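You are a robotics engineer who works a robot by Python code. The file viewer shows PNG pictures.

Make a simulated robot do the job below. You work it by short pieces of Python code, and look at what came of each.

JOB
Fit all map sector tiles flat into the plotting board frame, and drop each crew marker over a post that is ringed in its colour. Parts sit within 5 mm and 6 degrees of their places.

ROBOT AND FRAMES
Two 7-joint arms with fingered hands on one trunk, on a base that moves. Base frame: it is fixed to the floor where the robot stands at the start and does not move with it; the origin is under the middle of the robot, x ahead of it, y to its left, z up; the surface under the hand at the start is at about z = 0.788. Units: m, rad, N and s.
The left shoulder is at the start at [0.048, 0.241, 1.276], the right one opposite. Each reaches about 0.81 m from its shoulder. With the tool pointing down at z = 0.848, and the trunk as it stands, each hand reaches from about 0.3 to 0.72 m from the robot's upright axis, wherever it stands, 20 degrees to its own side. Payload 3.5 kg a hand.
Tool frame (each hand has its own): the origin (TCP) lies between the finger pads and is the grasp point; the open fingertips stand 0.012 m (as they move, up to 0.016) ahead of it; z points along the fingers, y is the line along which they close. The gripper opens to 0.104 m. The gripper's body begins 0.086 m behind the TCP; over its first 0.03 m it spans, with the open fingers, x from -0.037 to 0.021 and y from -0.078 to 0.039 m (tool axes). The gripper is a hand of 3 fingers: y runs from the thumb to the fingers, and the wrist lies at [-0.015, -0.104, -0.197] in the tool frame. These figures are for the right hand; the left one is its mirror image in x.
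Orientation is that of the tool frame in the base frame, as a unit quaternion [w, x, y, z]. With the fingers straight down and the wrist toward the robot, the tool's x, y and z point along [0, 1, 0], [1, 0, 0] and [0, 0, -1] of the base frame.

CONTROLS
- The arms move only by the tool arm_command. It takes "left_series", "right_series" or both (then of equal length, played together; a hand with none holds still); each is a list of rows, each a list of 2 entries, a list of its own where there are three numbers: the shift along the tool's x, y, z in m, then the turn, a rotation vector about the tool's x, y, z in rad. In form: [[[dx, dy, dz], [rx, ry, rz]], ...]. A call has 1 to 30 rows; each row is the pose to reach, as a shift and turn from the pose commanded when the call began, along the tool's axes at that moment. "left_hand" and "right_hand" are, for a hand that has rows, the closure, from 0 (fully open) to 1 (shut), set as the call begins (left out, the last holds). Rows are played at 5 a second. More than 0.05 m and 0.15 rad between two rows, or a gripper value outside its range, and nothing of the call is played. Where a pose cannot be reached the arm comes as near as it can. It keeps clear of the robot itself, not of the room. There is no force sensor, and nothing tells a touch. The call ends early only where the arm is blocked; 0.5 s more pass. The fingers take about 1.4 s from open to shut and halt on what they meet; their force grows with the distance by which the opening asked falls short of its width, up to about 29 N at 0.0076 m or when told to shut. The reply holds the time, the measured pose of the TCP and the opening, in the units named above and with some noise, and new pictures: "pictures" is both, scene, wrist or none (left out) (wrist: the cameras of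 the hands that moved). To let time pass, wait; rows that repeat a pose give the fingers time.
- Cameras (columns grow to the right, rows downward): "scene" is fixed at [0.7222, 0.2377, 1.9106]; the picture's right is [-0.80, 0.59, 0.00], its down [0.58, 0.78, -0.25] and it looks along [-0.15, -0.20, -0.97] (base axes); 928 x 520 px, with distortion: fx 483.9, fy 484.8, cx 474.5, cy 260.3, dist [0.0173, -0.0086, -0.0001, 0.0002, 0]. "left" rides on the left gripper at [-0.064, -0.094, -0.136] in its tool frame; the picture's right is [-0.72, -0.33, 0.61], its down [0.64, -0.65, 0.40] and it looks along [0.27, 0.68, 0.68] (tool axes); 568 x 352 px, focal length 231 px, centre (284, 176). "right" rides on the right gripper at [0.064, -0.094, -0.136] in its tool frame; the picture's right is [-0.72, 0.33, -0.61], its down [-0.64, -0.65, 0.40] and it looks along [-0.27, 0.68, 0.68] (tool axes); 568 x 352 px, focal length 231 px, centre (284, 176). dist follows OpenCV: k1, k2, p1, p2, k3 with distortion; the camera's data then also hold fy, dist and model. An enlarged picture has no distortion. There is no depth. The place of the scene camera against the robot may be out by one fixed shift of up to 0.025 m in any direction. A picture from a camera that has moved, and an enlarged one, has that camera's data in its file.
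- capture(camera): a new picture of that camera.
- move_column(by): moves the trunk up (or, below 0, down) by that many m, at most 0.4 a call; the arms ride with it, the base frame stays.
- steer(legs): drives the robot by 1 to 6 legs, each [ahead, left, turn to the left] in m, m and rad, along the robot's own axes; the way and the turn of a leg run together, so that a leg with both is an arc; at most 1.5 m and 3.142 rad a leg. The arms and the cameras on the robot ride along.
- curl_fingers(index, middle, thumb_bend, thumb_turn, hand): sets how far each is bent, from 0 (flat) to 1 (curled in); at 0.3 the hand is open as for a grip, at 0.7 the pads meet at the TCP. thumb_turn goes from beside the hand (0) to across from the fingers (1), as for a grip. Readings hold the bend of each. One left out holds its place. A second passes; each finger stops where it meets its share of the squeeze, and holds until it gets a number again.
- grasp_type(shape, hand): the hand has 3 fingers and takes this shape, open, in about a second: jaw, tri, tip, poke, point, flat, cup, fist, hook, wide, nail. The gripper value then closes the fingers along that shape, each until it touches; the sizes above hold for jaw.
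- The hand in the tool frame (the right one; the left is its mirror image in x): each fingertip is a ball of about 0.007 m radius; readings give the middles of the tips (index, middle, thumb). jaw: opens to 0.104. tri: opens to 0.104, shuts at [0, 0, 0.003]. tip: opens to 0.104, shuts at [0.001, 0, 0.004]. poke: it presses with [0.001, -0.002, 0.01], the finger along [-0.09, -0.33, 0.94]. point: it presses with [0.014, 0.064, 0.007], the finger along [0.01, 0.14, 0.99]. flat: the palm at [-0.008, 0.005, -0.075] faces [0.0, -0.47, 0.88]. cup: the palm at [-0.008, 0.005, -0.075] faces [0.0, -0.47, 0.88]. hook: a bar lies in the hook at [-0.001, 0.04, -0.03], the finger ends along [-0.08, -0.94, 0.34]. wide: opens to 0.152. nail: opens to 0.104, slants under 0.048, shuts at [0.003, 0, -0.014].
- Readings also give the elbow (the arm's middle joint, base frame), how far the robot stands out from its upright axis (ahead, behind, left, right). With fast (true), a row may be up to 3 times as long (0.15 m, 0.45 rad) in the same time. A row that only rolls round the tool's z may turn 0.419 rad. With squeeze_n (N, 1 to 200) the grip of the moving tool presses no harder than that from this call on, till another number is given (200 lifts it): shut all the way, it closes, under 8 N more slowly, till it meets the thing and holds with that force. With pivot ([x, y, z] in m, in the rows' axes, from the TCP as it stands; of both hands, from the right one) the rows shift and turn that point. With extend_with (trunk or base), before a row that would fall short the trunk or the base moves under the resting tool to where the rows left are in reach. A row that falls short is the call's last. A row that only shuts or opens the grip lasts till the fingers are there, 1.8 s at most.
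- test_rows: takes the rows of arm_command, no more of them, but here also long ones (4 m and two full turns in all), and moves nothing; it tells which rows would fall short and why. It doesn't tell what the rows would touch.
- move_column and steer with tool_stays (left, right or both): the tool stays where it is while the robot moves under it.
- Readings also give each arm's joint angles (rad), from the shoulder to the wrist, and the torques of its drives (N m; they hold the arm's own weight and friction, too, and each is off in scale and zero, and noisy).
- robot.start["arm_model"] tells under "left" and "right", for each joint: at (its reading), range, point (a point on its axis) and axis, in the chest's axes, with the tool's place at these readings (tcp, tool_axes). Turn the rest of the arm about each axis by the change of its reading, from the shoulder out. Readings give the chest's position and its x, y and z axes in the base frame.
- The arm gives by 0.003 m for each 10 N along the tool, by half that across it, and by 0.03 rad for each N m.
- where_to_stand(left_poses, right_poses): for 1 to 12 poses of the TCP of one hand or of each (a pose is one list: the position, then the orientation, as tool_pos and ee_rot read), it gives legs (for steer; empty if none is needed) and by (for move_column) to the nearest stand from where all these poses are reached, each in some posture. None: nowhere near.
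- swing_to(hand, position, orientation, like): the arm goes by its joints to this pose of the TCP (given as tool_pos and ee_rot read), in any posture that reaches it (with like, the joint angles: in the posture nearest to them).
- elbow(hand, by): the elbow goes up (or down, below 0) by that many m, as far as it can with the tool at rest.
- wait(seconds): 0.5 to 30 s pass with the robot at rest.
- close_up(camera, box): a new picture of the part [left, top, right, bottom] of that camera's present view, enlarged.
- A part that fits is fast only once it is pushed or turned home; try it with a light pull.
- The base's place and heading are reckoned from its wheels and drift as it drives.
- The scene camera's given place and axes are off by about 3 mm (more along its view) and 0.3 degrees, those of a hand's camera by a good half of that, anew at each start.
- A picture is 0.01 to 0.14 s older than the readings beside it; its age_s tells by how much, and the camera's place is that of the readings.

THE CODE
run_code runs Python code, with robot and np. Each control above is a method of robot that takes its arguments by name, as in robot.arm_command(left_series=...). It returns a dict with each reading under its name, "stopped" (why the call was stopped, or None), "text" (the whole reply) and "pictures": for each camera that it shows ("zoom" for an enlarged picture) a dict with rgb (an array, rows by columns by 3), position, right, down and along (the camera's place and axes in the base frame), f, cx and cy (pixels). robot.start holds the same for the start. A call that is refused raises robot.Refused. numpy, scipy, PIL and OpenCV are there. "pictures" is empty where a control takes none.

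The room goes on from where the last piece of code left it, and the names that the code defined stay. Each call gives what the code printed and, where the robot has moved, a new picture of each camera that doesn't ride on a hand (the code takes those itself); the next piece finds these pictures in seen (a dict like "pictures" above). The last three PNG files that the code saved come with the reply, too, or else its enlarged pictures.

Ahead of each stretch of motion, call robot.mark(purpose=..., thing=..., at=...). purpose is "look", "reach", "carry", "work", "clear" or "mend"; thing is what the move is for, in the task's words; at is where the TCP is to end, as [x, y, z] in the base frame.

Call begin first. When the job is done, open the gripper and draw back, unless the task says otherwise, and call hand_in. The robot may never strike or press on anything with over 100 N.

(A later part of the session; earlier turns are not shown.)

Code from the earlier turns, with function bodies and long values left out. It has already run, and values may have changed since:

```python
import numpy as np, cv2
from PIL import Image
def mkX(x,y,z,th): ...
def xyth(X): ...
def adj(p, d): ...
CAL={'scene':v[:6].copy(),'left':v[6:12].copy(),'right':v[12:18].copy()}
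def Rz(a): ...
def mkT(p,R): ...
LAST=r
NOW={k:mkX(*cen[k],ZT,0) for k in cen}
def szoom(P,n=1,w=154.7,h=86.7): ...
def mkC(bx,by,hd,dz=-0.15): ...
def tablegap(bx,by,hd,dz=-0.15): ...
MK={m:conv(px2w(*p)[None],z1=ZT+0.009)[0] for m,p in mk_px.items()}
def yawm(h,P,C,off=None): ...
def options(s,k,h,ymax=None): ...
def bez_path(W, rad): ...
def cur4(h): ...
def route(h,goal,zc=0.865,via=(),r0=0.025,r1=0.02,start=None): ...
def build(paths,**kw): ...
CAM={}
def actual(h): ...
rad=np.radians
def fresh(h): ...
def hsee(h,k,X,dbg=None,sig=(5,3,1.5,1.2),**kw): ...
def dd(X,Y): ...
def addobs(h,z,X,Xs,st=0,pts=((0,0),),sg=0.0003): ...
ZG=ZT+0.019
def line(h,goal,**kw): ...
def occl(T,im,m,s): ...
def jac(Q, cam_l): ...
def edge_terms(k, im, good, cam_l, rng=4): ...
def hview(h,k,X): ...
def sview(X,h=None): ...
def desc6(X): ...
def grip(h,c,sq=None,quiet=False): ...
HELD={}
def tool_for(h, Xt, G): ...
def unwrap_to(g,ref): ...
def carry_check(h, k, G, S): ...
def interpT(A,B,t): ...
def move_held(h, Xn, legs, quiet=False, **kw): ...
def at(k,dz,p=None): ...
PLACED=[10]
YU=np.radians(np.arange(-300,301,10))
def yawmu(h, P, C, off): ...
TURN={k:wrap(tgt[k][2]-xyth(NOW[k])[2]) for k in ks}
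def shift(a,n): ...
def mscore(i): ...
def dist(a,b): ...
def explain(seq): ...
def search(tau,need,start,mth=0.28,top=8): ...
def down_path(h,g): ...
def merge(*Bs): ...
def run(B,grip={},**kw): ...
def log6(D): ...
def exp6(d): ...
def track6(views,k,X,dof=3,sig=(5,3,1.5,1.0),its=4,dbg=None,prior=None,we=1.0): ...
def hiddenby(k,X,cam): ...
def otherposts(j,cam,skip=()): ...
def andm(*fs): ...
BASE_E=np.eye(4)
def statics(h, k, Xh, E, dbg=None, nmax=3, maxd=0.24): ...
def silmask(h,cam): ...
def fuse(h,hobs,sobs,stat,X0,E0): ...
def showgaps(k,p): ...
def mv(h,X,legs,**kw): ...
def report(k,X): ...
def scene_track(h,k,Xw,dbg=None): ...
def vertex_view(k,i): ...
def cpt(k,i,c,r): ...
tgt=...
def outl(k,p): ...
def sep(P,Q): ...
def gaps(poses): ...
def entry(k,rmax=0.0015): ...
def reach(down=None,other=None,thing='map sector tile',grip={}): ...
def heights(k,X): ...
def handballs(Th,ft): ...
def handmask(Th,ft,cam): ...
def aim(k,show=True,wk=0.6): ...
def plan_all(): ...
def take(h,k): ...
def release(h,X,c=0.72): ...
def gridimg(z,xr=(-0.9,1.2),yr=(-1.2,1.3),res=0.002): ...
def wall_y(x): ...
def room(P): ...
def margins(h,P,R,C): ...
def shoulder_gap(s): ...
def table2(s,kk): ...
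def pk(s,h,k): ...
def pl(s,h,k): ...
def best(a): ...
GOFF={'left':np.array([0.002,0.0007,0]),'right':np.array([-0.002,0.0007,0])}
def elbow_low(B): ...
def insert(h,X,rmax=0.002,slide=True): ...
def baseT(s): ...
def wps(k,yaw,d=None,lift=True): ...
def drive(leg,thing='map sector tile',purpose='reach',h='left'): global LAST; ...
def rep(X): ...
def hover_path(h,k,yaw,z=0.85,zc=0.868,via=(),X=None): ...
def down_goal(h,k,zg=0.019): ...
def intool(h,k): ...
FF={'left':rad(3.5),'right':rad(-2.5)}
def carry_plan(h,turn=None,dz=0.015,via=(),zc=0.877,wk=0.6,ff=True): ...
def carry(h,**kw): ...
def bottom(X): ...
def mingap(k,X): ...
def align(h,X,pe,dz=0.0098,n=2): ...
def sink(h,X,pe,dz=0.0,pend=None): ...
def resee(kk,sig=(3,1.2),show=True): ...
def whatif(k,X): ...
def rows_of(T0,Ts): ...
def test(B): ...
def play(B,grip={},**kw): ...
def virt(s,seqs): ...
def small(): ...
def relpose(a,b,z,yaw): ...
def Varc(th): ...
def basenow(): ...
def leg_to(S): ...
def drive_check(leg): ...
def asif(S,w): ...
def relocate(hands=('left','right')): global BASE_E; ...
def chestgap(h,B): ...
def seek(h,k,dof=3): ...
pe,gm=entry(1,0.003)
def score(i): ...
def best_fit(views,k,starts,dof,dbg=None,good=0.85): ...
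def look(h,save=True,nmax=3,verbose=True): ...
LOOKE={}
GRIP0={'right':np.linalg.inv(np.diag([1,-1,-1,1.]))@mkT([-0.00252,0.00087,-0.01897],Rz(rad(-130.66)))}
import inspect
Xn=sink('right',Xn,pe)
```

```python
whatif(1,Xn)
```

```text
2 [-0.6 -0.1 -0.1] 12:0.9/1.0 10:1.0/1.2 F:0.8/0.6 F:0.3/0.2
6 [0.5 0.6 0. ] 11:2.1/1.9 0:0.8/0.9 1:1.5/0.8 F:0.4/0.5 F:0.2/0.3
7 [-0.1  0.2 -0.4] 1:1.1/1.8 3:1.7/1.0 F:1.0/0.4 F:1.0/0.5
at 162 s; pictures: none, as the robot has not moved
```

```python
release('right',Xn)
GRIP0['right']=None
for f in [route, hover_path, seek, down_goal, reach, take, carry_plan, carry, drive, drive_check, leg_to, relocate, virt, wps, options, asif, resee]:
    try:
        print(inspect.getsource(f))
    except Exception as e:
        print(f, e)
```

```text
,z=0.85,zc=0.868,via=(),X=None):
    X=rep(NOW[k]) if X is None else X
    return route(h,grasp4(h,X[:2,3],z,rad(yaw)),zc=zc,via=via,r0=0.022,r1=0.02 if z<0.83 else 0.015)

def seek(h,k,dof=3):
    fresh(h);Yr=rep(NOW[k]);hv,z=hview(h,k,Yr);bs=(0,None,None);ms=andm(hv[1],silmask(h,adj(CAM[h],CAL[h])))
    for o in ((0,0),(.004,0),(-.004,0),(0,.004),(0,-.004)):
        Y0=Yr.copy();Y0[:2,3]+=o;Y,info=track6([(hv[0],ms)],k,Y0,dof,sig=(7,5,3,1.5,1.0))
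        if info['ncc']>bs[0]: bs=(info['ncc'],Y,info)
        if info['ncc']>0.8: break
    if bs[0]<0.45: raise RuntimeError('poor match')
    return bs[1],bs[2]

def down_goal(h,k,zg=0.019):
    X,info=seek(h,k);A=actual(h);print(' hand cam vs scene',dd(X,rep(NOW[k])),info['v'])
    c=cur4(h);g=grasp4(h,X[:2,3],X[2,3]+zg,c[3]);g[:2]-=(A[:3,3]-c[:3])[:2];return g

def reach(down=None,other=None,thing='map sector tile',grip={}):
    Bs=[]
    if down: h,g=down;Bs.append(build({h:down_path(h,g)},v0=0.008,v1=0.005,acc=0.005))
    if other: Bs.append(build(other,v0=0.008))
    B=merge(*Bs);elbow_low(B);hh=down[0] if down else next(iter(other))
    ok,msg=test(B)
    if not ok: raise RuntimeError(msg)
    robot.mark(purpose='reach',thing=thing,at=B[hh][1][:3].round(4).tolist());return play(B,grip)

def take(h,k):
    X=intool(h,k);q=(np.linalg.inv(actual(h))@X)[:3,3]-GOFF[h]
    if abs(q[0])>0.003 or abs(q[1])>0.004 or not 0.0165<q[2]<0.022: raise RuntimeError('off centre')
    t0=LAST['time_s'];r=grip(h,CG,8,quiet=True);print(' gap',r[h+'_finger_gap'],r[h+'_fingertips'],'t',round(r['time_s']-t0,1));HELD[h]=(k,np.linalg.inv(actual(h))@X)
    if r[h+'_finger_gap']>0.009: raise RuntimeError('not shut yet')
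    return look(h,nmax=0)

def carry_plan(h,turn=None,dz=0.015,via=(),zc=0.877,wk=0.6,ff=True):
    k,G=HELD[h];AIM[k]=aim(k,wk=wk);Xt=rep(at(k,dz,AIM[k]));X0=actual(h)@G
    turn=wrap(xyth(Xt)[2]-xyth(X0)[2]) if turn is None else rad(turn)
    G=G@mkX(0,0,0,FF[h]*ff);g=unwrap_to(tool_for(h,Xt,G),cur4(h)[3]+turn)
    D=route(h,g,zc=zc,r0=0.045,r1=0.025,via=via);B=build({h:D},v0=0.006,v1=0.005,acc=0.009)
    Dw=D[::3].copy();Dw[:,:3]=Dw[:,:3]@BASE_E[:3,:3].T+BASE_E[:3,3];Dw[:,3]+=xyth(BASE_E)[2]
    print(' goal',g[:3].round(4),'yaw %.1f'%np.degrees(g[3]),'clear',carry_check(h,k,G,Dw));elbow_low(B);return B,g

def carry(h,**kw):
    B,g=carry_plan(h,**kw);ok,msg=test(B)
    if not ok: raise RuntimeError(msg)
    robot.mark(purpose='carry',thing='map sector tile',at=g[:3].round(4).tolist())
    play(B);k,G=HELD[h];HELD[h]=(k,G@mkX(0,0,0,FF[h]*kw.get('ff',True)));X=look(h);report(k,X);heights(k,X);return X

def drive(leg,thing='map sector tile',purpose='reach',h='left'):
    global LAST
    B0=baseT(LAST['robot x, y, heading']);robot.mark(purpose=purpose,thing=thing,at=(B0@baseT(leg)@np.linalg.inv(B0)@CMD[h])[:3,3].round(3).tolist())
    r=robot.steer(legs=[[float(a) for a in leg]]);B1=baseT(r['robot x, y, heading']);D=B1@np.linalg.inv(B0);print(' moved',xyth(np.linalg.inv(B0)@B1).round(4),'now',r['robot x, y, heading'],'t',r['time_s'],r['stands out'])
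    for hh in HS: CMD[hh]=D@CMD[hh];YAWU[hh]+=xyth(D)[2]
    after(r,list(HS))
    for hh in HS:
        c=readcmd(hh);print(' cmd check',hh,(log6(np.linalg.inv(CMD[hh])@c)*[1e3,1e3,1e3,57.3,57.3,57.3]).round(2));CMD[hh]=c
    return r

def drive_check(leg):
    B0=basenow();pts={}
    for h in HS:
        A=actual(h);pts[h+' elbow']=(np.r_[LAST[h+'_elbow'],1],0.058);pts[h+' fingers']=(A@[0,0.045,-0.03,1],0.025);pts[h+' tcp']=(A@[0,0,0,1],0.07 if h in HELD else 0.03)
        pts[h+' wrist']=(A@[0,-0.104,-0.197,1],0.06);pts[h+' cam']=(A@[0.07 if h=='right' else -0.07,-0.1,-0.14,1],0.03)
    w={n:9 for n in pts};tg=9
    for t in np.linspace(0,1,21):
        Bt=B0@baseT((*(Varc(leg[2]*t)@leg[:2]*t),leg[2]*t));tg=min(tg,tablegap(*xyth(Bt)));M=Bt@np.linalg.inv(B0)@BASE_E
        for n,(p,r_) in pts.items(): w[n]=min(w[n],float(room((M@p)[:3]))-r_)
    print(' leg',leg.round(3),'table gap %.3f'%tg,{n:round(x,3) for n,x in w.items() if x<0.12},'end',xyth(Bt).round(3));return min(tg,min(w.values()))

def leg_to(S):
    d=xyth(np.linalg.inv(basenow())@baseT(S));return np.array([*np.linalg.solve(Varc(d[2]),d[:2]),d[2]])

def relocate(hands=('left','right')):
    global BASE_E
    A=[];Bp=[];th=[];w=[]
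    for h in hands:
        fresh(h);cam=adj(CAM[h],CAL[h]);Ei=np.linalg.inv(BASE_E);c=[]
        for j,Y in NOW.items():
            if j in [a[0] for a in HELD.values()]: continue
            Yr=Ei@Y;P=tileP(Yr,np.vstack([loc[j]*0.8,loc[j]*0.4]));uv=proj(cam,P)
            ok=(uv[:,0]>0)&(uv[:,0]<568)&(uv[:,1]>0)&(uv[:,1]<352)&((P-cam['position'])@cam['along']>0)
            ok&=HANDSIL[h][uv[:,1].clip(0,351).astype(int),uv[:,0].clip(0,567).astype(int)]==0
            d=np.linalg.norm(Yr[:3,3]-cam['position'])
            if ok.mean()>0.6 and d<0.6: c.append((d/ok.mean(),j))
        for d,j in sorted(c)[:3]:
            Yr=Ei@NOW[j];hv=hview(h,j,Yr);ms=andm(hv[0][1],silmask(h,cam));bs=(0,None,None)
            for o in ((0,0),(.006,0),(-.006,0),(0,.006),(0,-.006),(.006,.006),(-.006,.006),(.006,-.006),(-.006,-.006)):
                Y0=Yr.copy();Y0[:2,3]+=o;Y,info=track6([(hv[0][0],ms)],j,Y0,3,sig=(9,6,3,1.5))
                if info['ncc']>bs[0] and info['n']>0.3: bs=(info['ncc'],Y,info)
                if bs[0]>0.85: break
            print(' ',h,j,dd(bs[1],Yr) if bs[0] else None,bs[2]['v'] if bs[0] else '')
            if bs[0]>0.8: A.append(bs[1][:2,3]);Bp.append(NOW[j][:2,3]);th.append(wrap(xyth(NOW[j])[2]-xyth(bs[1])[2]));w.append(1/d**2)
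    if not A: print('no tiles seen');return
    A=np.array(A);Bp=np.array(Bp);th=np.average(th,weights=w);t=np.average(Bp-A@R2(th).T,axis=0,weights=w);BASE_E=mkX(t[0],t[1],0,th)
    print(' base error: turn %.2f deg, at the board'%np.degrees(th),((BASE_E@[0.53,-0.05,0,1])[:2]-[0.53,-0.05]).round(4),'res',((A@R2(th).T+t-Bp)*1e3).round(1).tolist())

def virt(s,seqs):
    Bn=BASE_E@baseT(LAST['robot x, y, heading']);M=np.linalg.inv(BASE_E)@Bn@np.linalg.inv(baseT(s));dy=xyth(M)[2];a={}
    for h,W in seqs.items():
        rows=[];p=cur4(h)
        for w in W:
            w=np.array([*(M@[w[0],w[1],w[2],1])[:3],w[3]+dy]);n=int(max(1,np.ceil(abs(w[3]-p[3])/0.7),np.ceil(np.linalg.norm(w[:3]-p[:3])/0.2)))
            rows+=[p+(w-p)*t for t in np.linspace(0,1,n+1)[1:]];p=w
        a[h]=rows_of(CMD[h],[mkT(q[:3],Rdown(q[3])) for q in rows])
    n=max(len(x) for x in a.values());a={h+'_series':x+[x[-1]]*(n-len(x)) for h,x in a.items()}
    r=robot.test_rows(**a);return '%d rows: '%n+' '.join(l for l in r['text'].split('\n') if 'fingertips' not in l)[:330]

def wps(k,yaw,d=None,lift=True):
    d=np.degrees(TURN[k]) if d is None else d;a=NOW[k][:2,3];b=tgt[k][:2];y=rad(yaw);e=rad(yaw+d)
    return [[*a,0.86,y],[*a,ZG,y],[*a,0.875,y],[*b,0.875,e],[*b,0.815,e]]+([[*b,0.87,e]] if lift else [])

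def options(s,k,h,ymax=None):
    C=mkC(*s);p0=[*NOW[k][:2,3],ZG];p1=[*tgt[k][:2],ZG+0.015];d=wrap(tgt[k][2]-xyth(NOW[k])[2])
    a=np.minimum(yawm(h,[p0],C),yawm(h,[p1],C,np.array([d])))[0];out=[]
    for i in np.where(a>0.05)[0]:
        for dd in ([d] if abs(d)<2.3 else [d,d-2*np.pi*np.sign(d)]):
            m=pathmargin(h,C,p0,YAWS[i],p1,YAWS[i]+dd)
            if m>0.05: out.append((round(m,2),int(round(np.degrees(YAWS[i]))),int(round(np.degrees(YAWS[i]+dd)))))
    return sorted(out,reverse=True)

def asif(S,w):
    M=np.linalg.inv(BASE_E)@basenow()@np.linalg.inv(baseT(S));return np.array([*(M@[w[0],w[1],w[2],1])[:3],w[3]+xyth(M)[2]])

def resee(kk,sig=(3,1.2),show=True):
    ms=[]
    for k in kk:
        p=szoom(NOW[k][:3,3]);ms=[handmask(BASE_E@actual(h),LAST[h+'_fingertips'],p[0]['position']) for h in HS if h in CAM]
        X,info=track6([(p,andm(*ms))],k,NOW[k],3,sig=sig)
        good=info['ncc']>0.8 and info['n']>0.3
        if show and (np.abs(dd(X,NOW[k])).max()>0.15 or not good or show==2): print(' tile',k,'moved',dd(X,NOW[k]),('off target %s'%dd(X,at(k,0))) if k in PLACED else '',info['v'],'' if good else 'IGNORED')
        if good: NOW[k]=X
at 164 s; pictures: scene, a.png
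```

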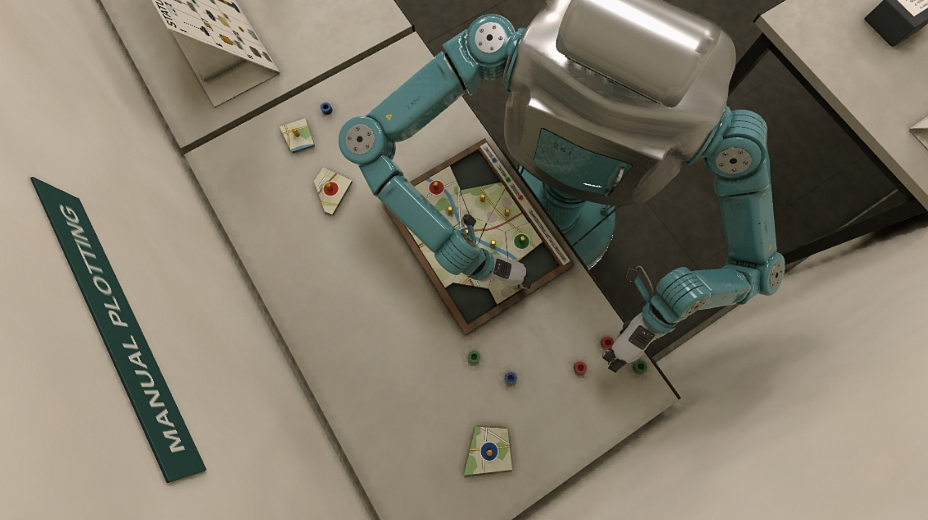

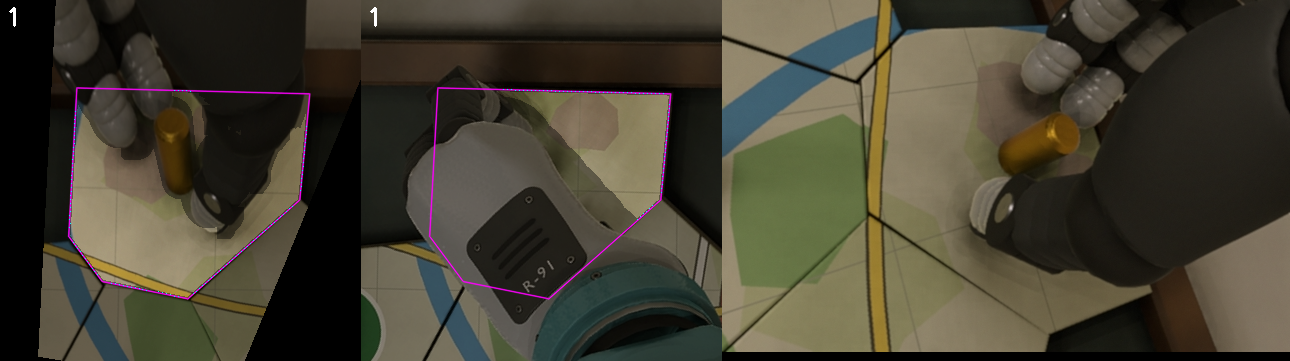

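```python
print(PLACED,HELD,dd(NOW[1],at(1,0)),xyth(basenow()),cur4('right'),cur4('left'))
print(GOFF,FF,{k:np.degrees(TURN[k]).round(1) for k in (2,6,7)})
```

```text
[10, 12, 8, 13, 9, 11, 4, 0, 5, 3, 1] {} [ 0.85 -0.56 -1.12] [ 0.14488126 -0.07544634  0.50922884] [0.52886492 0.09032497 0.81658964 2.24885696] [0.44585274 0.35393818 0.87529182 0.36252693]
{'left': array([0.002 , 0.0007, 0.    ]), 'right': array([-0.002 ,  0.0007,  0.    ])} {'left': np.float64(0.05235987755982989), 'right': np.float64(-0.017453292519943295)} {2: np.float64(116.6), 6: np.float64(-122.1), 7: np.float64(-78.4)}
at 164 s; pictures: none, as the robot has not moved
```

```python
SA=(0.124,-0.08,rad(58));S3=(0.138,-0.235,rad(28))
print('gaps',tablegap(*SA),tablegap(*S3))
a=NOW[2][:2,3]
c=cur4('right')
for yaw in (50,60,70,80):
    print(yaw,virt(SA,{'right':[[0.55,0.25,0.87,rad(120)],[*a,0.86,rad(yaw)],[*a,ZG,rad(yaw)],[*a,0.88,rad(yaw)]]})[:200])
```

```text
gaps 0.03054625089177343 0.02728285910807543
50 5 rows: every row is in reach
60 5 rows: every row is in reach
70 5 rows: every row is in reach
80 5 rows: right hand would fall short: row 4 (row 4: the arm is stretched; short by 0.008 m and 0.0 rad; another posture of the arm reaches the last pose; with extend_with the robot looks for a place fr
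at 164 s; pictures: scene
```

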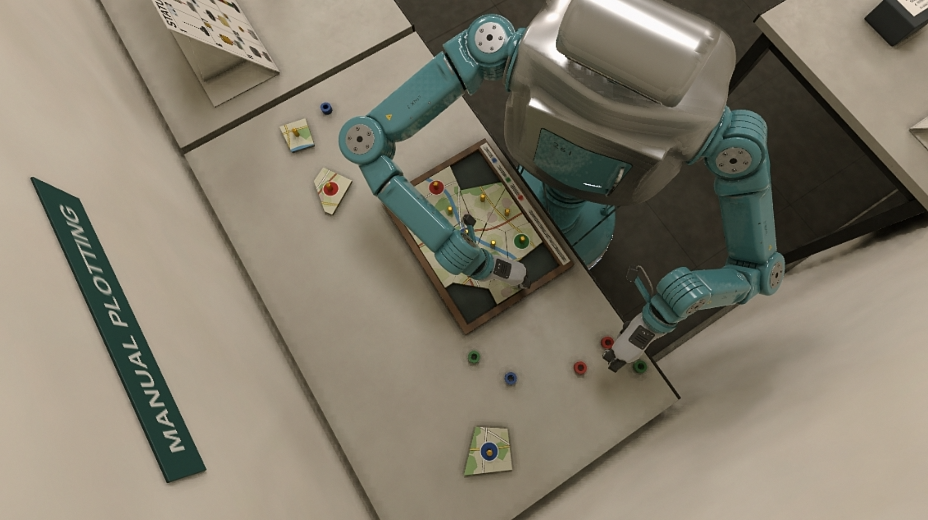

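```python
a_=pk(SA,'right',2);b_=pl(S3,'right',2)
for y,p_,q_ in zip(np.degrees(YU),a_,b_):
    if -20<y<130: print(int(round(y)),round(p_,2),round(q_,2))
b=tgt[2][:2]
for yaw in (40,50,60,70):
    print(yaw,virt(S3,{'right':[[0.62,0.0,0.88,rad(60)],[0.5,-0.12,0.88,rad(yaw+60)],[*b,0.877,rad(yaw+116.6)],[*b,0.815,rad(yaw+116.6)]]})[:250])
```

```text
-10 -1.0 -0.07
0 -1.0 -0.01
10 0.15 0.06
20 0.32 0.12
30 0.41 0.18
40 0.44 0.24
50 0.43 0.3
60 0.37 0.36
70 0.25 0.4
80 -0.07 0.45
90 -1.0 0.48
100 -1.0 0.5
110 -1.0 0.52
120 -1.0 0.53
40 6 rows: every row is in reach
50 7 rows: every row is in reach
60 7 rows: every row is in reach
70 7 rows: every row is in reach
at 164 s; pictures: scene
```

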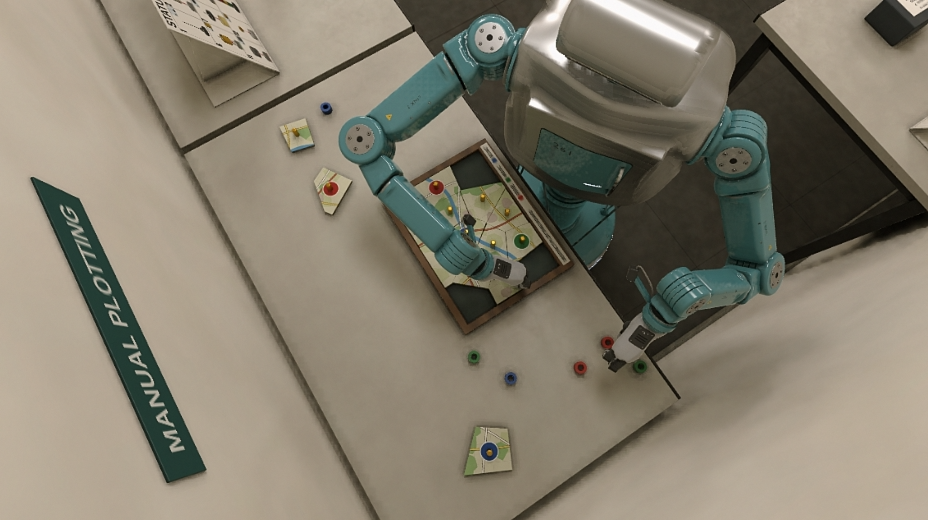

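```python
c=cur4('right');g=c+[0.025,0.0,0.052,rad(-10)]
D=bez_path([c,c+[0,0,0.052,0],g],[(0.022,0.02)])
B=build({'right':D},v0=0.008);print(test(B))
robot.mark(purpose='clear',thing='map sector tile',at=g[:3].round(4).tolist());play(B)
resee([1,3,9,11,0],show=2)
leg=leg_to(SA);print(drive_check(leg))
```

```text
(True, '5 rows: every row is in reach')
right [0.5543 0.0894 0.8688] yaw 118.91 tilt [-0.15  0.22] err [ 0.4 -1.   0.2] gap 0.0279 elbow [0.6383, -0.274, 1.0777] q [1.58, 0.7, -1.53, 1.94, 1.66, -0.94, -0.42]
["right joints allow a turn about the tool's z of: [2.793, -2.793]"]
 tile 1 moved [-0.14 -0.06 -0.01] off target [ 0.71 -0.62 -1.13] [(0.24, 0.93, 0.06)] IGNORED
 tile 3 moved [ 0. -0. -0.] off target [ 0.31 -0.04 -0.93] [(0.96, 0.994, 0.08)] 
 tile 9 moved [ 0.02 -0.    0.01] off target [ 0.81  0.14 -0.91] [(0.52, 0.986, 0.02)] 
 tile 11 moved [ 0.04 -0.07 -0.02] off target [ 0.22 -0.27 -0.16] [(0.32, 0.979, 0.17)] 
 tile 0 moved [-0.08 -0.09 -0.05] off target [0.45 0.76 0.15] [(0.51, 0.571, 0.06)] IGNORED
 leg [-0.018  0.011  0.503] table gap 0.026 {'left elbow': 0.104, 'left fingers': 0.058, 'left tcp': 0.09} end [ 0.124 -0.08   1.012]
0.02641081172428761
at 166 s; pictures: scene, 993_zoom.png, 994_zoom.png, 995_zoom.png
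```

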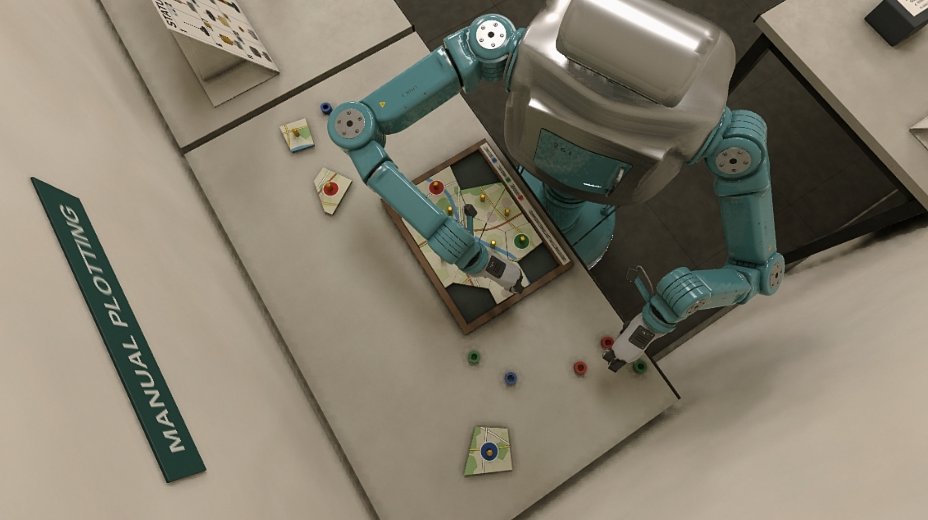

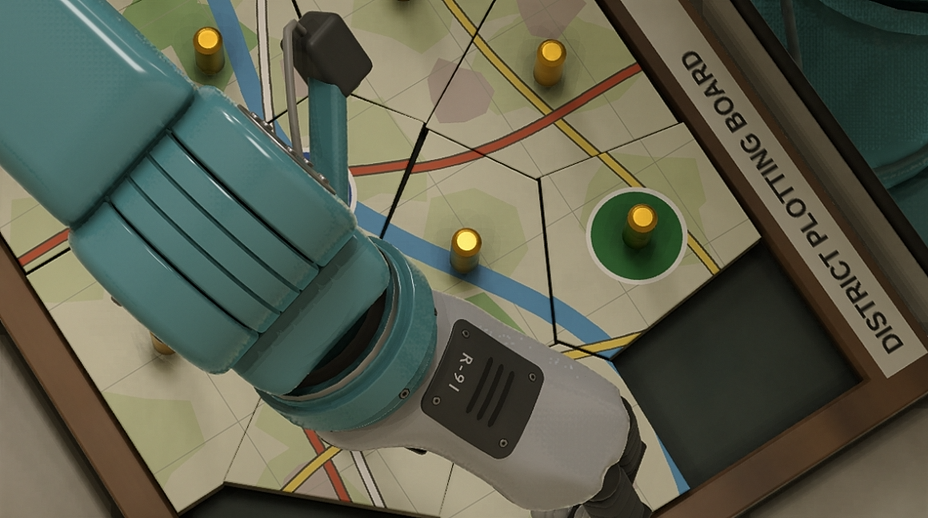

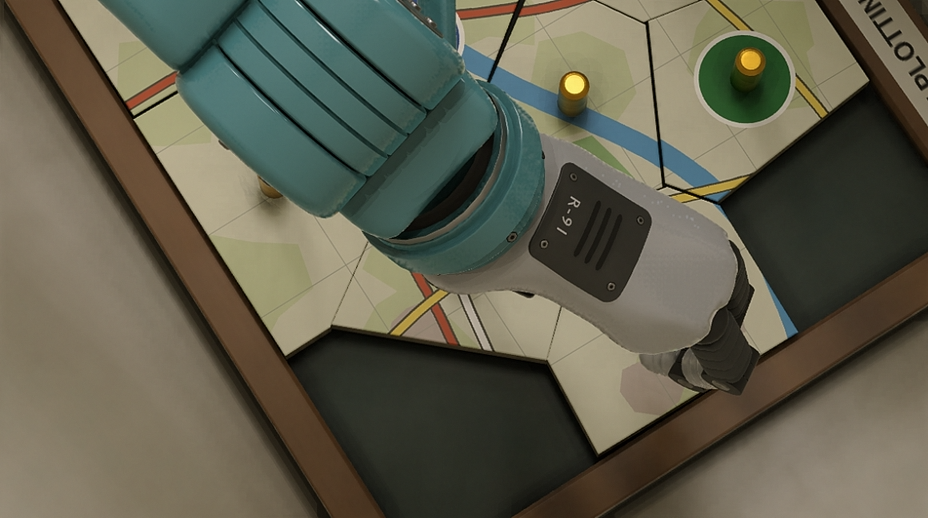

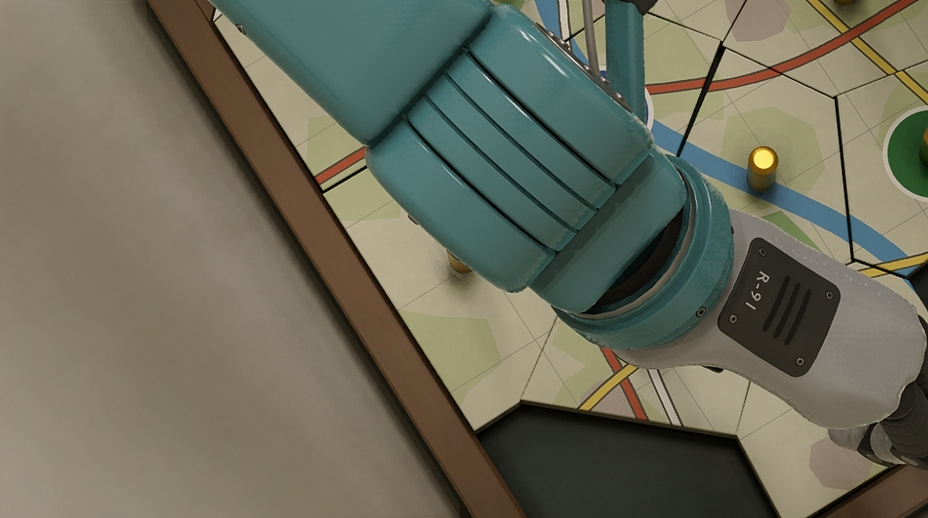

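```python
r=drive(leg,h='right');relocate();print(xyth(basenow()),tablegap(*xyth(basenow())))
resee([2,1,0,11],show=2)
B=build({'right':hover_path('right',2,55)},v0=0.008);print(test(B));elbow_low(B)
small()
```

```text
moved [-0.0204  0.0105  0.498 ] now [0.1237, -0.0772, 1.005] t 167.4 [0.531, 0.24, 0.503, 0.473]
left [0.181  0.4414 0.8763] yaw 49.48 tilt [-0.15 -0.14] err [ 0.  -2.5  1. ] gap 0.0302 elbow [-0.1274, 0.326, 0.9168] q [0.61, 0.71, -0.36, 2.33, 0.61, -1.7, 0.61]
right [0.4044 0.261  0.8684] yaw 147.66 tilt [-0.09  0.04] err [ 2.6 -2.9 -0.1] gap 0.0279 elbow [0.6515, -0.0151, 1.0782] q [1.58, 0.7, -1.53, 1.94, 1.66, -0.94, -0.42]
 cmd check left [-2.68 -0.53  0.13 -0.01 -0.02 -0.19]
 cmd check right [-0.2  -3.33  0.05  0.06  0.17 -0.32]
no tiles seen
[ 0.1219847  -0.07625112  1.01041538] 0.03279095009599492
 tile 2 moved [ 0.01 -0.06 -0.  ]  [(1.0, 0.998, 0.07)] 
 tile 1 moved [-0.1   0.14 -0.02] off target [ 0.75 -0.42 -1.14] [(0.82, -0.011, 0.23)] IGNORED
 tile 0 moved [-1.29 -1.18  1.41] off target [-0.75 -0.33  1.6 ] [(0.5, 0.011, 0)] IGNORED
 tile 11 moved [ 0.24 -2.02 -0.19] off target [ 0.46 -2.29 -0.35] [(0.75, -0.017, 0.22)] IGNORED
(True, '15 rows: every row is in reach')
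 elbow guess right lowest [ 0.652 -0.017  1.078] room 0.320 at [ 0.67 -0.06  1.09] end q [ 1.62  0.57 -1.54  0.83  1.26 -0.84  0.42] ikerr 0.0000
at 167 s; pictures: scene, view.png
```

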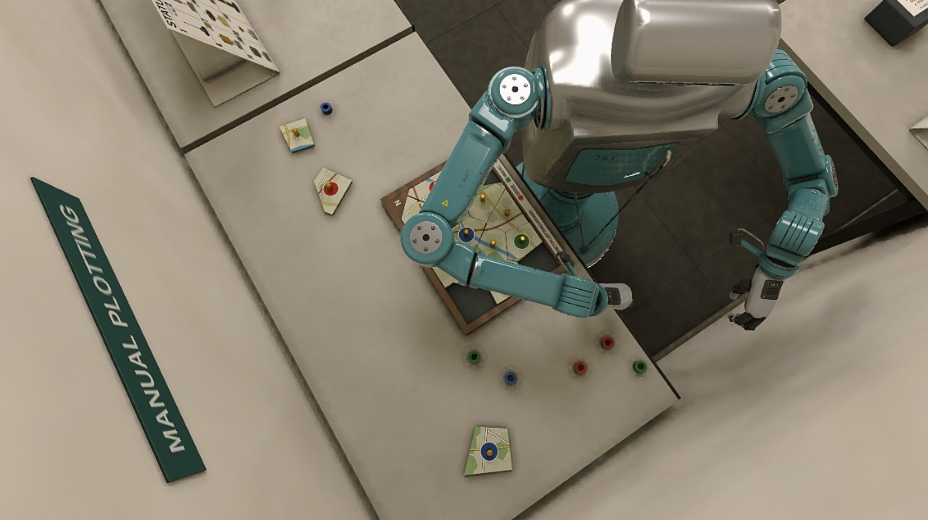

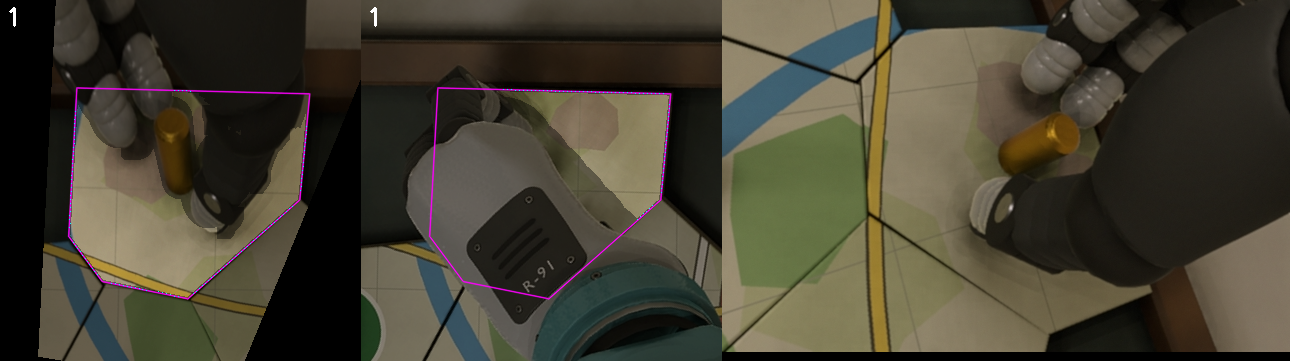

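```python
print(MK)
MKZ={n:[szoom(np.array([*MK[n][:2],0.79])) for i in range(2)] for n in MK}
reach(other={'right':hover_path('right',2,55)})
X,info=seek('right',2);print(dd(X,rep(NOW[2])),info['v'])
```

```text
{'g1': array([0.69663983, 0.19047622]), 'b1': array([0.65743944, 0.27769254]), 'r1': array([0.51598305, 0.35181426]), 'r2': array([0.42994606, 0.34577293]), 'g2': array([0.40543498, 0.4296748 ]), 'b2': array([ 0.63137915, -0.54905729])}
 elbow guess right lowest [ 0.652 -0.017  1.078] room 0.320 at [ 0.67 -0.06  1.09] end q [ 1.62  0.57 -1.54  0.83  1.26 -0.84  0.42] ikerr 0.0000
right [0.7921 0.3708 0.8497] yaw 55.08 tilt [0.1  0.02] err [ 1.1  0.3 -0.3] gap 0.0279 elbow [0.6342, 0.0192, 1.0778] q [1.6, 0.57, -1.51, 0.84, 1.23, -0.85, 0.42]
["right joints allow a turn about the tool's z of: [0.873, -0.349]"]
[ 0.67 -0.84 -0.05] [(0.81, 0.925, 0.06)]
at 171 s; pictures: scene, 1036_zoom.png, 1037_zoom.png, 1042_zoom.png
```

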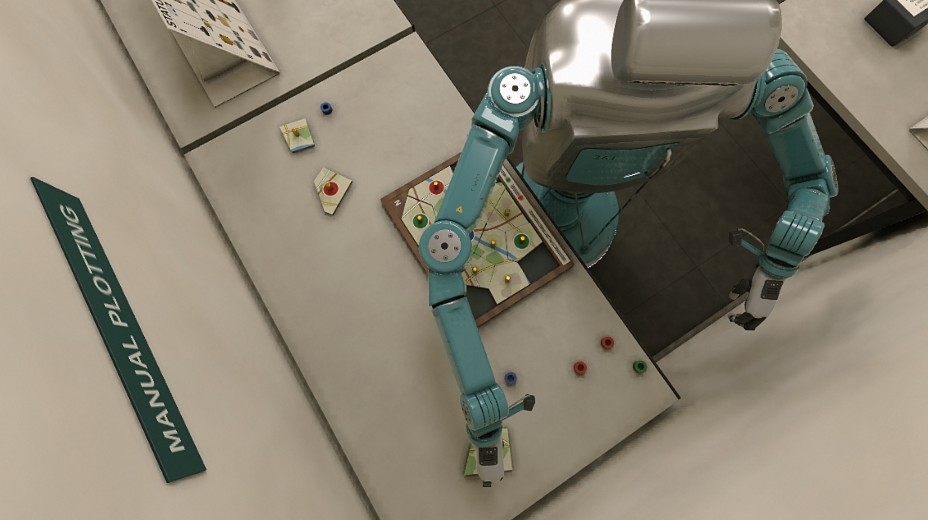

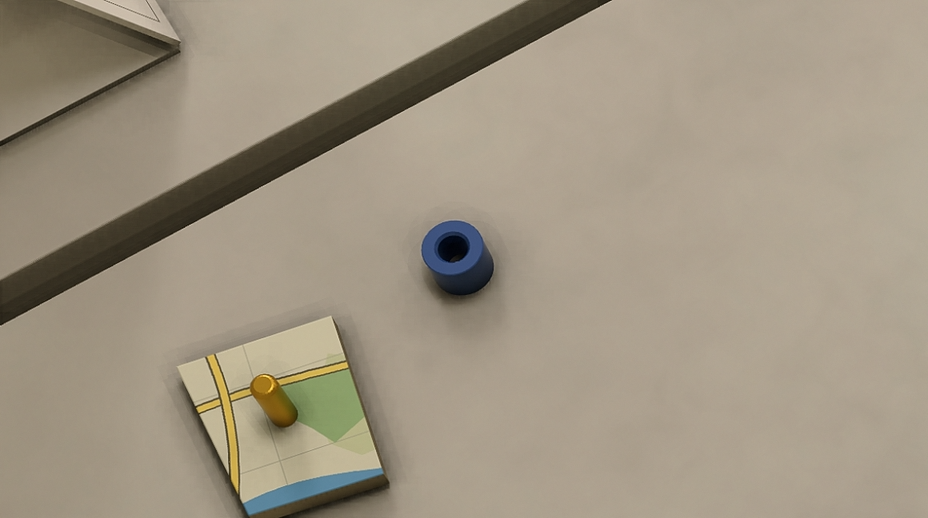

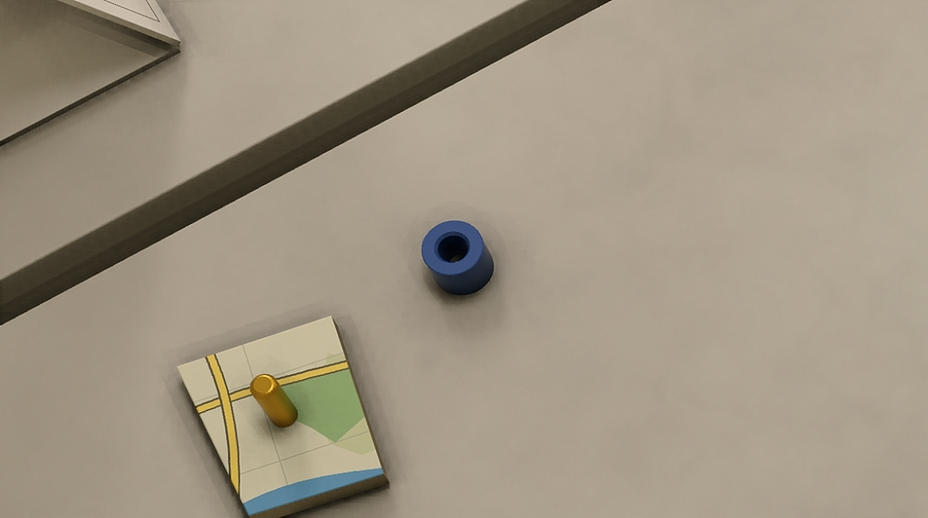

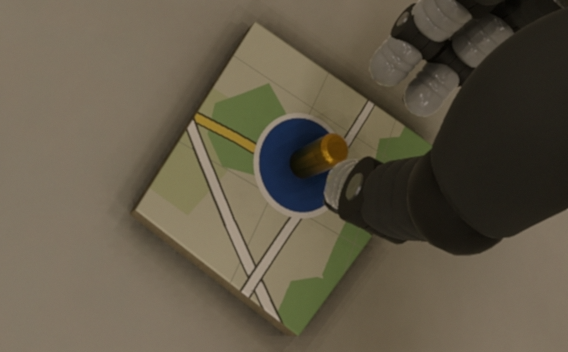

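```python
resee([1,0,11,3,9],show=2)
g=down_goal('right',2);reach(down=('right',g));X2=take('right',2);GRIP0['right']=HELD['right'][1].copy()
```

```text
tile 1 moved [-0.06  0.07 -0.01] off target [ 0.8  -0.49 -1.13] [(0.98, 0.969, 0.13)] 
 tile 0 moved [ 1.46 -2.18  3.41] off target [ 2.   -1.33  3.61] [(0.45, 0.045, 0.36)] IGNORED
 tile 11 moved [ 0.01  0.02 -0.04] off target [ 0.23 -0.26 -0.2 ] [(0.75, 0.964, 0.17)] 
 tile 3 moved [ 0.   -0.01  0.  ] off target [ 0.31 -0.05 -0.93] [(0.96, 0.994, 0.08)] 
 tile 9 moved [-0.02 -0.01 -0.01] off target [ 0.79  0.13 -0.91] [(0.97, 0.983, 0.07)] 
 hand cam vs scene [ 0.67 -0.84 -0.05] [(0.81, 0.925, 0.06)]
 elbow guess right lowest [0.624 0.03  1.061] room 0.361 at [0.63 0.03 1.08] end q [ 1.53  0.53 -1.51  0.76  1.24 -0.77  0.4 ] ikerr 0.0000
right [0.7912 0.3698 0.8065] yaw 55.06 tilt [-0.06 -0.11] err [ 0.7  0.4 -1.7] gap 0.0279 elbow [0.6248, 0.0266, 1.0606] q [1.53, 0.53, -1.5, 0.77, 1.22, -0.77, 0.4]
["right joints allow a turn about the tool's z of: [0.873, -0.175]"]
 post in tool [-2.5  0.8 18.8] [ 0.78 -0.86 -0.11] z 787.6 [(0.58, 0.879, 0.05)]
["right joints allow a turn about the tool's z of: [0.873, -0.175]"]
 gap 0.0048 [[0.0059, 0.0109, 0.0039], [-0.0116, 0.01, 0.0036], [0.0004, -0.0074, 0.0024]] t 1.6
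 in tool [ -2.24  -1.07 -18.87] th -147.91 tilt [ 0.13 -0.06] [(0.63, 0.947, 0.09)] | scene [ 0.01  0.07 -0.01] [(0.2, 0.996, 0.05)] used | statics []
 FUSED [789.09 374.46 788.29] th -2.46 tilt [-0.05  0.03] sd [0.07 0.1  0.57 0.24 0.23 0.07] maxres 0.7 cam err [-0.6  0.6  0.5]
at 174 s; pictures: scene, a.png
```

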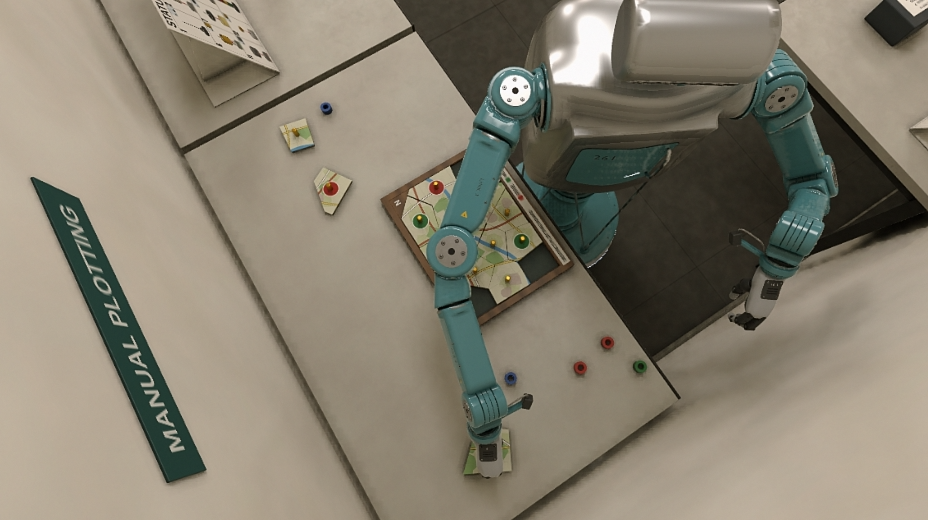

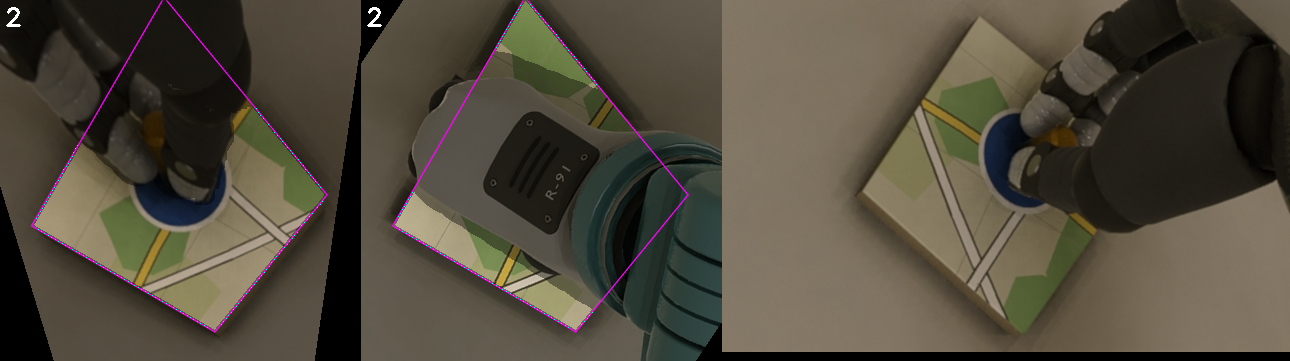

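```python
w=asif(S3,[0.485,-0.15,0.877,rad(145)]);print(w,np.degrees(w[3]))
D=route('right',w,zc=0.877,r0=0.045,r1=0.001)
B=build({'right':D},v0=0.006,v1=0.008,acc=0.009);print(test(B),chestgap('right',B));elbow_low(B)
k,G=HELD['right'];Dw=D[::3].copy();Dw[:,:3]=Dw[:,:3]@BASE_E[:3,:3].T+BASE_E[:3,3];Dw[:,3]+=xyth(BASE_E)[2];print(carry_check('right',k,G,Dw))
print(np.array([T[:3,3] for T in B['right'][0]]).round(3))
```

```text
[0.38307703 0.16837213 0.877      3.04837426] 174.65897962589696
(True, '20 rows: every row is in reach') 0.1416831343262035
 elbow guess right lowest [0.627 0.027 1.065] room 0.311 at [ 0.67 -0.1   1.08] end q [ 1.52  0.8  -1.46  2.14  1.83 -1.13 -0.8 ] ikerr 0.0000
(np.float64(51.9), 'b1')
[[0.791 0.369 0.818]
 [0.79  0.369 0.837]
 [0.784 0.366 0.863]
 [0.763 0.356 0.877]
 [0.737 0.343 0.877]
 [0.71  0.33  0.877]
 [0.683 0.316 0.877]
 [0.656 0.303 0.877]
 [0.63  0.29  0.877]
 [0.603 0.277 0.877]
 [0.576 0.264 0.877]
 [0.549 0.25  0.877]
 [0.523 0.237 0.877]
 [0.496 0.224 0.877]
 [0.469 0.211 0.877]
 [0.443 0.198 0.877]
 [0.42  0.187 0.877]
 [0.403 0.178 0.877]
 [0.39  0.172 0.877]
 [0.383 0.168 0.877]]
at 174 s; pictures: scene
```

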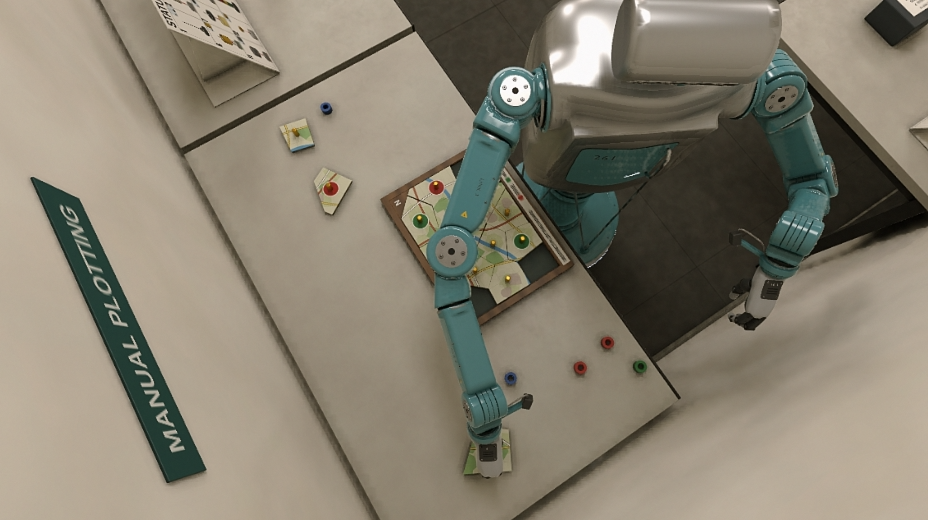

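```python
w=asif(S3,[0.53,-0.15,0.877,rad(140)])
D=route('right',w,zc=0.877,r0=0.045,r1=0.001)
B=build({'right':D},v0=0.006,v1=0.008,acc=0.009);ok,msg=test(B);print(msg);assert ok
robot.mark(purpose='carry',thing='map sector tile',at=w[:3].round(4).tolist());play(B)
X2=look('right',nmax=0)
leg=leg_to(S3);print(drive_check(leg))
```

```text
19 rows: every row is in reach
right [0.421  0.1894 0.8759] yaw 169.57 tilt [-0.21 -0.09] err [-1.1 -1.2 -1.1] gap 0.0037 elbow [0.664, -0.0541, 1.0735] q [1.52, 0.83, -1.44, 2.02, 1.87, -1.15, -0.87]
["right joints allow a turn about the tool's z of: [1.222, -2.793]"]
 in tool [ -2.12  -0.51 -18.85] th -151.83 tilt [ 2.93 -1.27] [(0.65, 0.91, 0.14)] | scene [-2.03  0.25  0.16] [(0.12, 0.664, 0.09)] NOT used | statics []
 FUSED [418.   193.81 857.06] th 108.01 tilt [-1.98 -2.76] sd [1.63 1.67 1.14 0.29 0.28 0.26] maxres 0.0 cam err [ 0. -0.  0.]
 leg [-0.097 -0.129 -0.522] table gap 0.016 {'left fingers': 0.056, 'left tcp': 0.087} end [ 0.138 -0.235  0.489]
0.01604826635505946
at 178 s; pictures: scene, a.png
```

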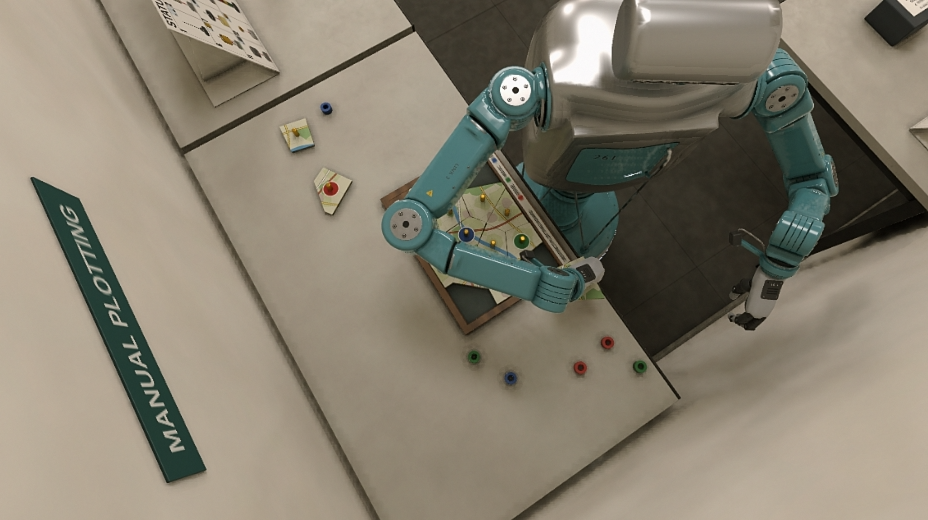

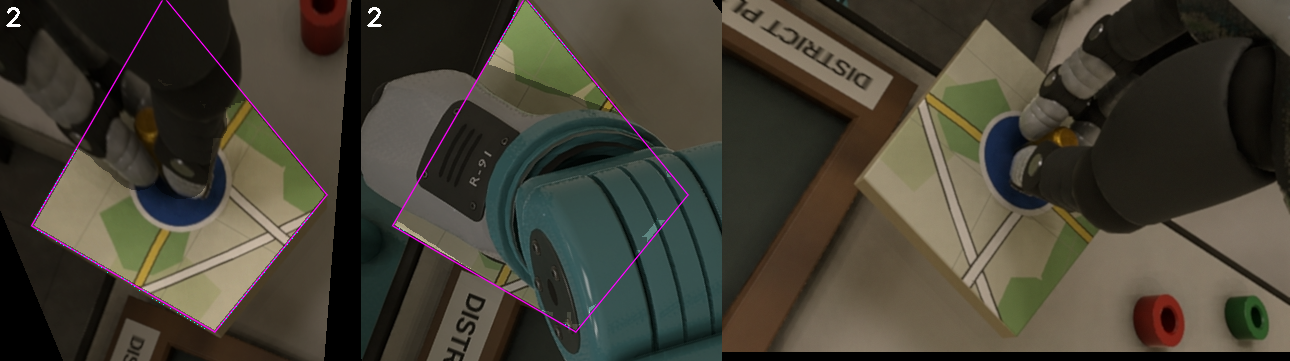

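```python
for S in [(0.138,-0.235,28),(0.125,-0.235,28),(0.12,-0.235,26),(0.125,-0.22,24),(0.115,-0.24,22)]:
    S=(S[0],S[1],rad(S[2]));print(np.round(S,3));drive_check(leg_to(S))
    print('  T2',pl(S,'right',2)[np.argmin(abs(YU-rad(60)))].round(2),'T6',options(S,6,'right')[:3],'T7',options(S,7,'right')[:3])
    C=mkC(*S)
    print('  ',{n:round(float(yawm('right' if n=='b2' else 'left',[[*MK[n],0.79]],C).max()),2) for n in MK},{k:round(float(yawm('left',[[*tgt[k][:2],0.83]],C).max()),2) for k in (6,12,3,5,2,4)})
```

```text
[ 0.138 -0.235  0.489]
 leg [-0.097 -0.129 -0.522] table gap 0.016 {'left fingers': 0.056, 'left tcp': 0.087} end [ 0.138 -0.235  0.489]
  T2 0.36 T6 [(np.float64(0.45), 150, 28), (np.float64(0.43), 160, 38), (np.float64(0.4), 170, 48)] T7 [(np.float64(0.29), 150, 72), (np.float64(0.28), 160, 82), (np.float64(0.26), 170, 92)]
   {'g1': 0.73, 'b1': 0.78, 'r1': 0.89, 'r2': 0.9, 'g2': 0.84, 'b2': 0.43} {6: 0.9, 12: 0.47, 3: 0.74, 5: 0.46, 2: 0.58, 4: 0.8}
[ 0.125 -0.235  0.489]
 leg [-0.107 -0.12  -0.522] table gap 0.022 {'left fingers': 0.056, 'left tcp': 0.087} end [ 0.125 -0.235  0.489]
  T2 0.39 T6 [(np.float64(0.46), 150, 28), (np.float64(0.42), 160, 38), (np.float64(0.4), 140, 18)] T7 [(np.float64(0.33), 150, 72), (np.float64(0.28), 160, 82), (np.float64(0.26), 140, 62)]
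   {'g1': 0.63, 'b1': 0.69, 'r1': 0.88, 'r2': 0.9, 'g2': 0.88, 'b2': 0.44} {6: 0.89, 12: 0.45, 3: 0.77, 5: 0.44, 2: 0.57, 4: 0.78}
[ 0.12  -0.235  0.454]
 leg [-0.109 -0.118 -0.557] table gap 0.024 {'left fingers': 0.056, 'left tcp': 0.087} end [ 0.12  -0.235  0.454]
  T2 0.44 T6 [(np.float64(0.41), 150, 28), (np.float64(0.38), 160, 38), (np.float64(0.34), 170, 48)] T7 [(np.float64(0.32), 140, 62), (np.float64(0.29), 150, 72), (np.float64(0.26), 160, 82)]
   {'g1': 0.67, 'b1': 0.72, 'r1': 0.89, 'r2': 0.9, 'g2': 0.86, 'b2': 0.47} {6: 0.91, 12: 0.49, 3: 0.78, 5: 0.48, 2: 0.6, 4: 0.82}
[ 0.125 -0.22   0.419]
 leg [-0.093 -0.112 -0.592] table gap 0.024 {'left fingers': 0.056, 'left tcp': 0.087} end [ 0.125 -0.22   0.419]
  T2 0.42 T6 [(np.float64(0.4), 150, 28), (np.float64(0.37), 160, 38), (np.float64(0.34), 140, 18)] T7 [(np.float64(0.3), 140, 62), (np.float64(0.29), 150, 72), (np.float64(0.24), 130, 52)]
   {'g1': 0.8, 'b1': 0.86, 'r1': 0.9, 'r2': 0.82, 'g2': 0.81, 'b2': 0.47} {6: 0.92, 12: 0.5, 3: 0.71, 5: 0.5, 2: 0.6, 4: 0.81}
[ 0.115 -0.24   0.384]
 leg [-0.112 -0.123 -0.627] table gap 0.025 {'left fingers': 0.056, 'left tcp': 0.087} end [ 0.115 -0.24   0.384]
  T2 0.55 T6 [(np.float64(0.27), 160, 38), (np.float64(0.27), 150, 28), (np.float64(0.2), 140, 18)] T7 [(np.float64(0.25), 150, 72), (np.float64(0.24), 140, 62), (np.float64(0.21), 160, 82)]
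   {'g1': 0.76, 'b1': 0.8, 'r1': 0.9, 'r2': 0.9, 'g2': 0.85, 'b2': 0.51} {6: 0.93, 12: 0.59, 3: 0.73, 5: 0.58, 2: 0.65, 4: 0.88}
at 178 s; pictures: none, as the robot has not moved
```

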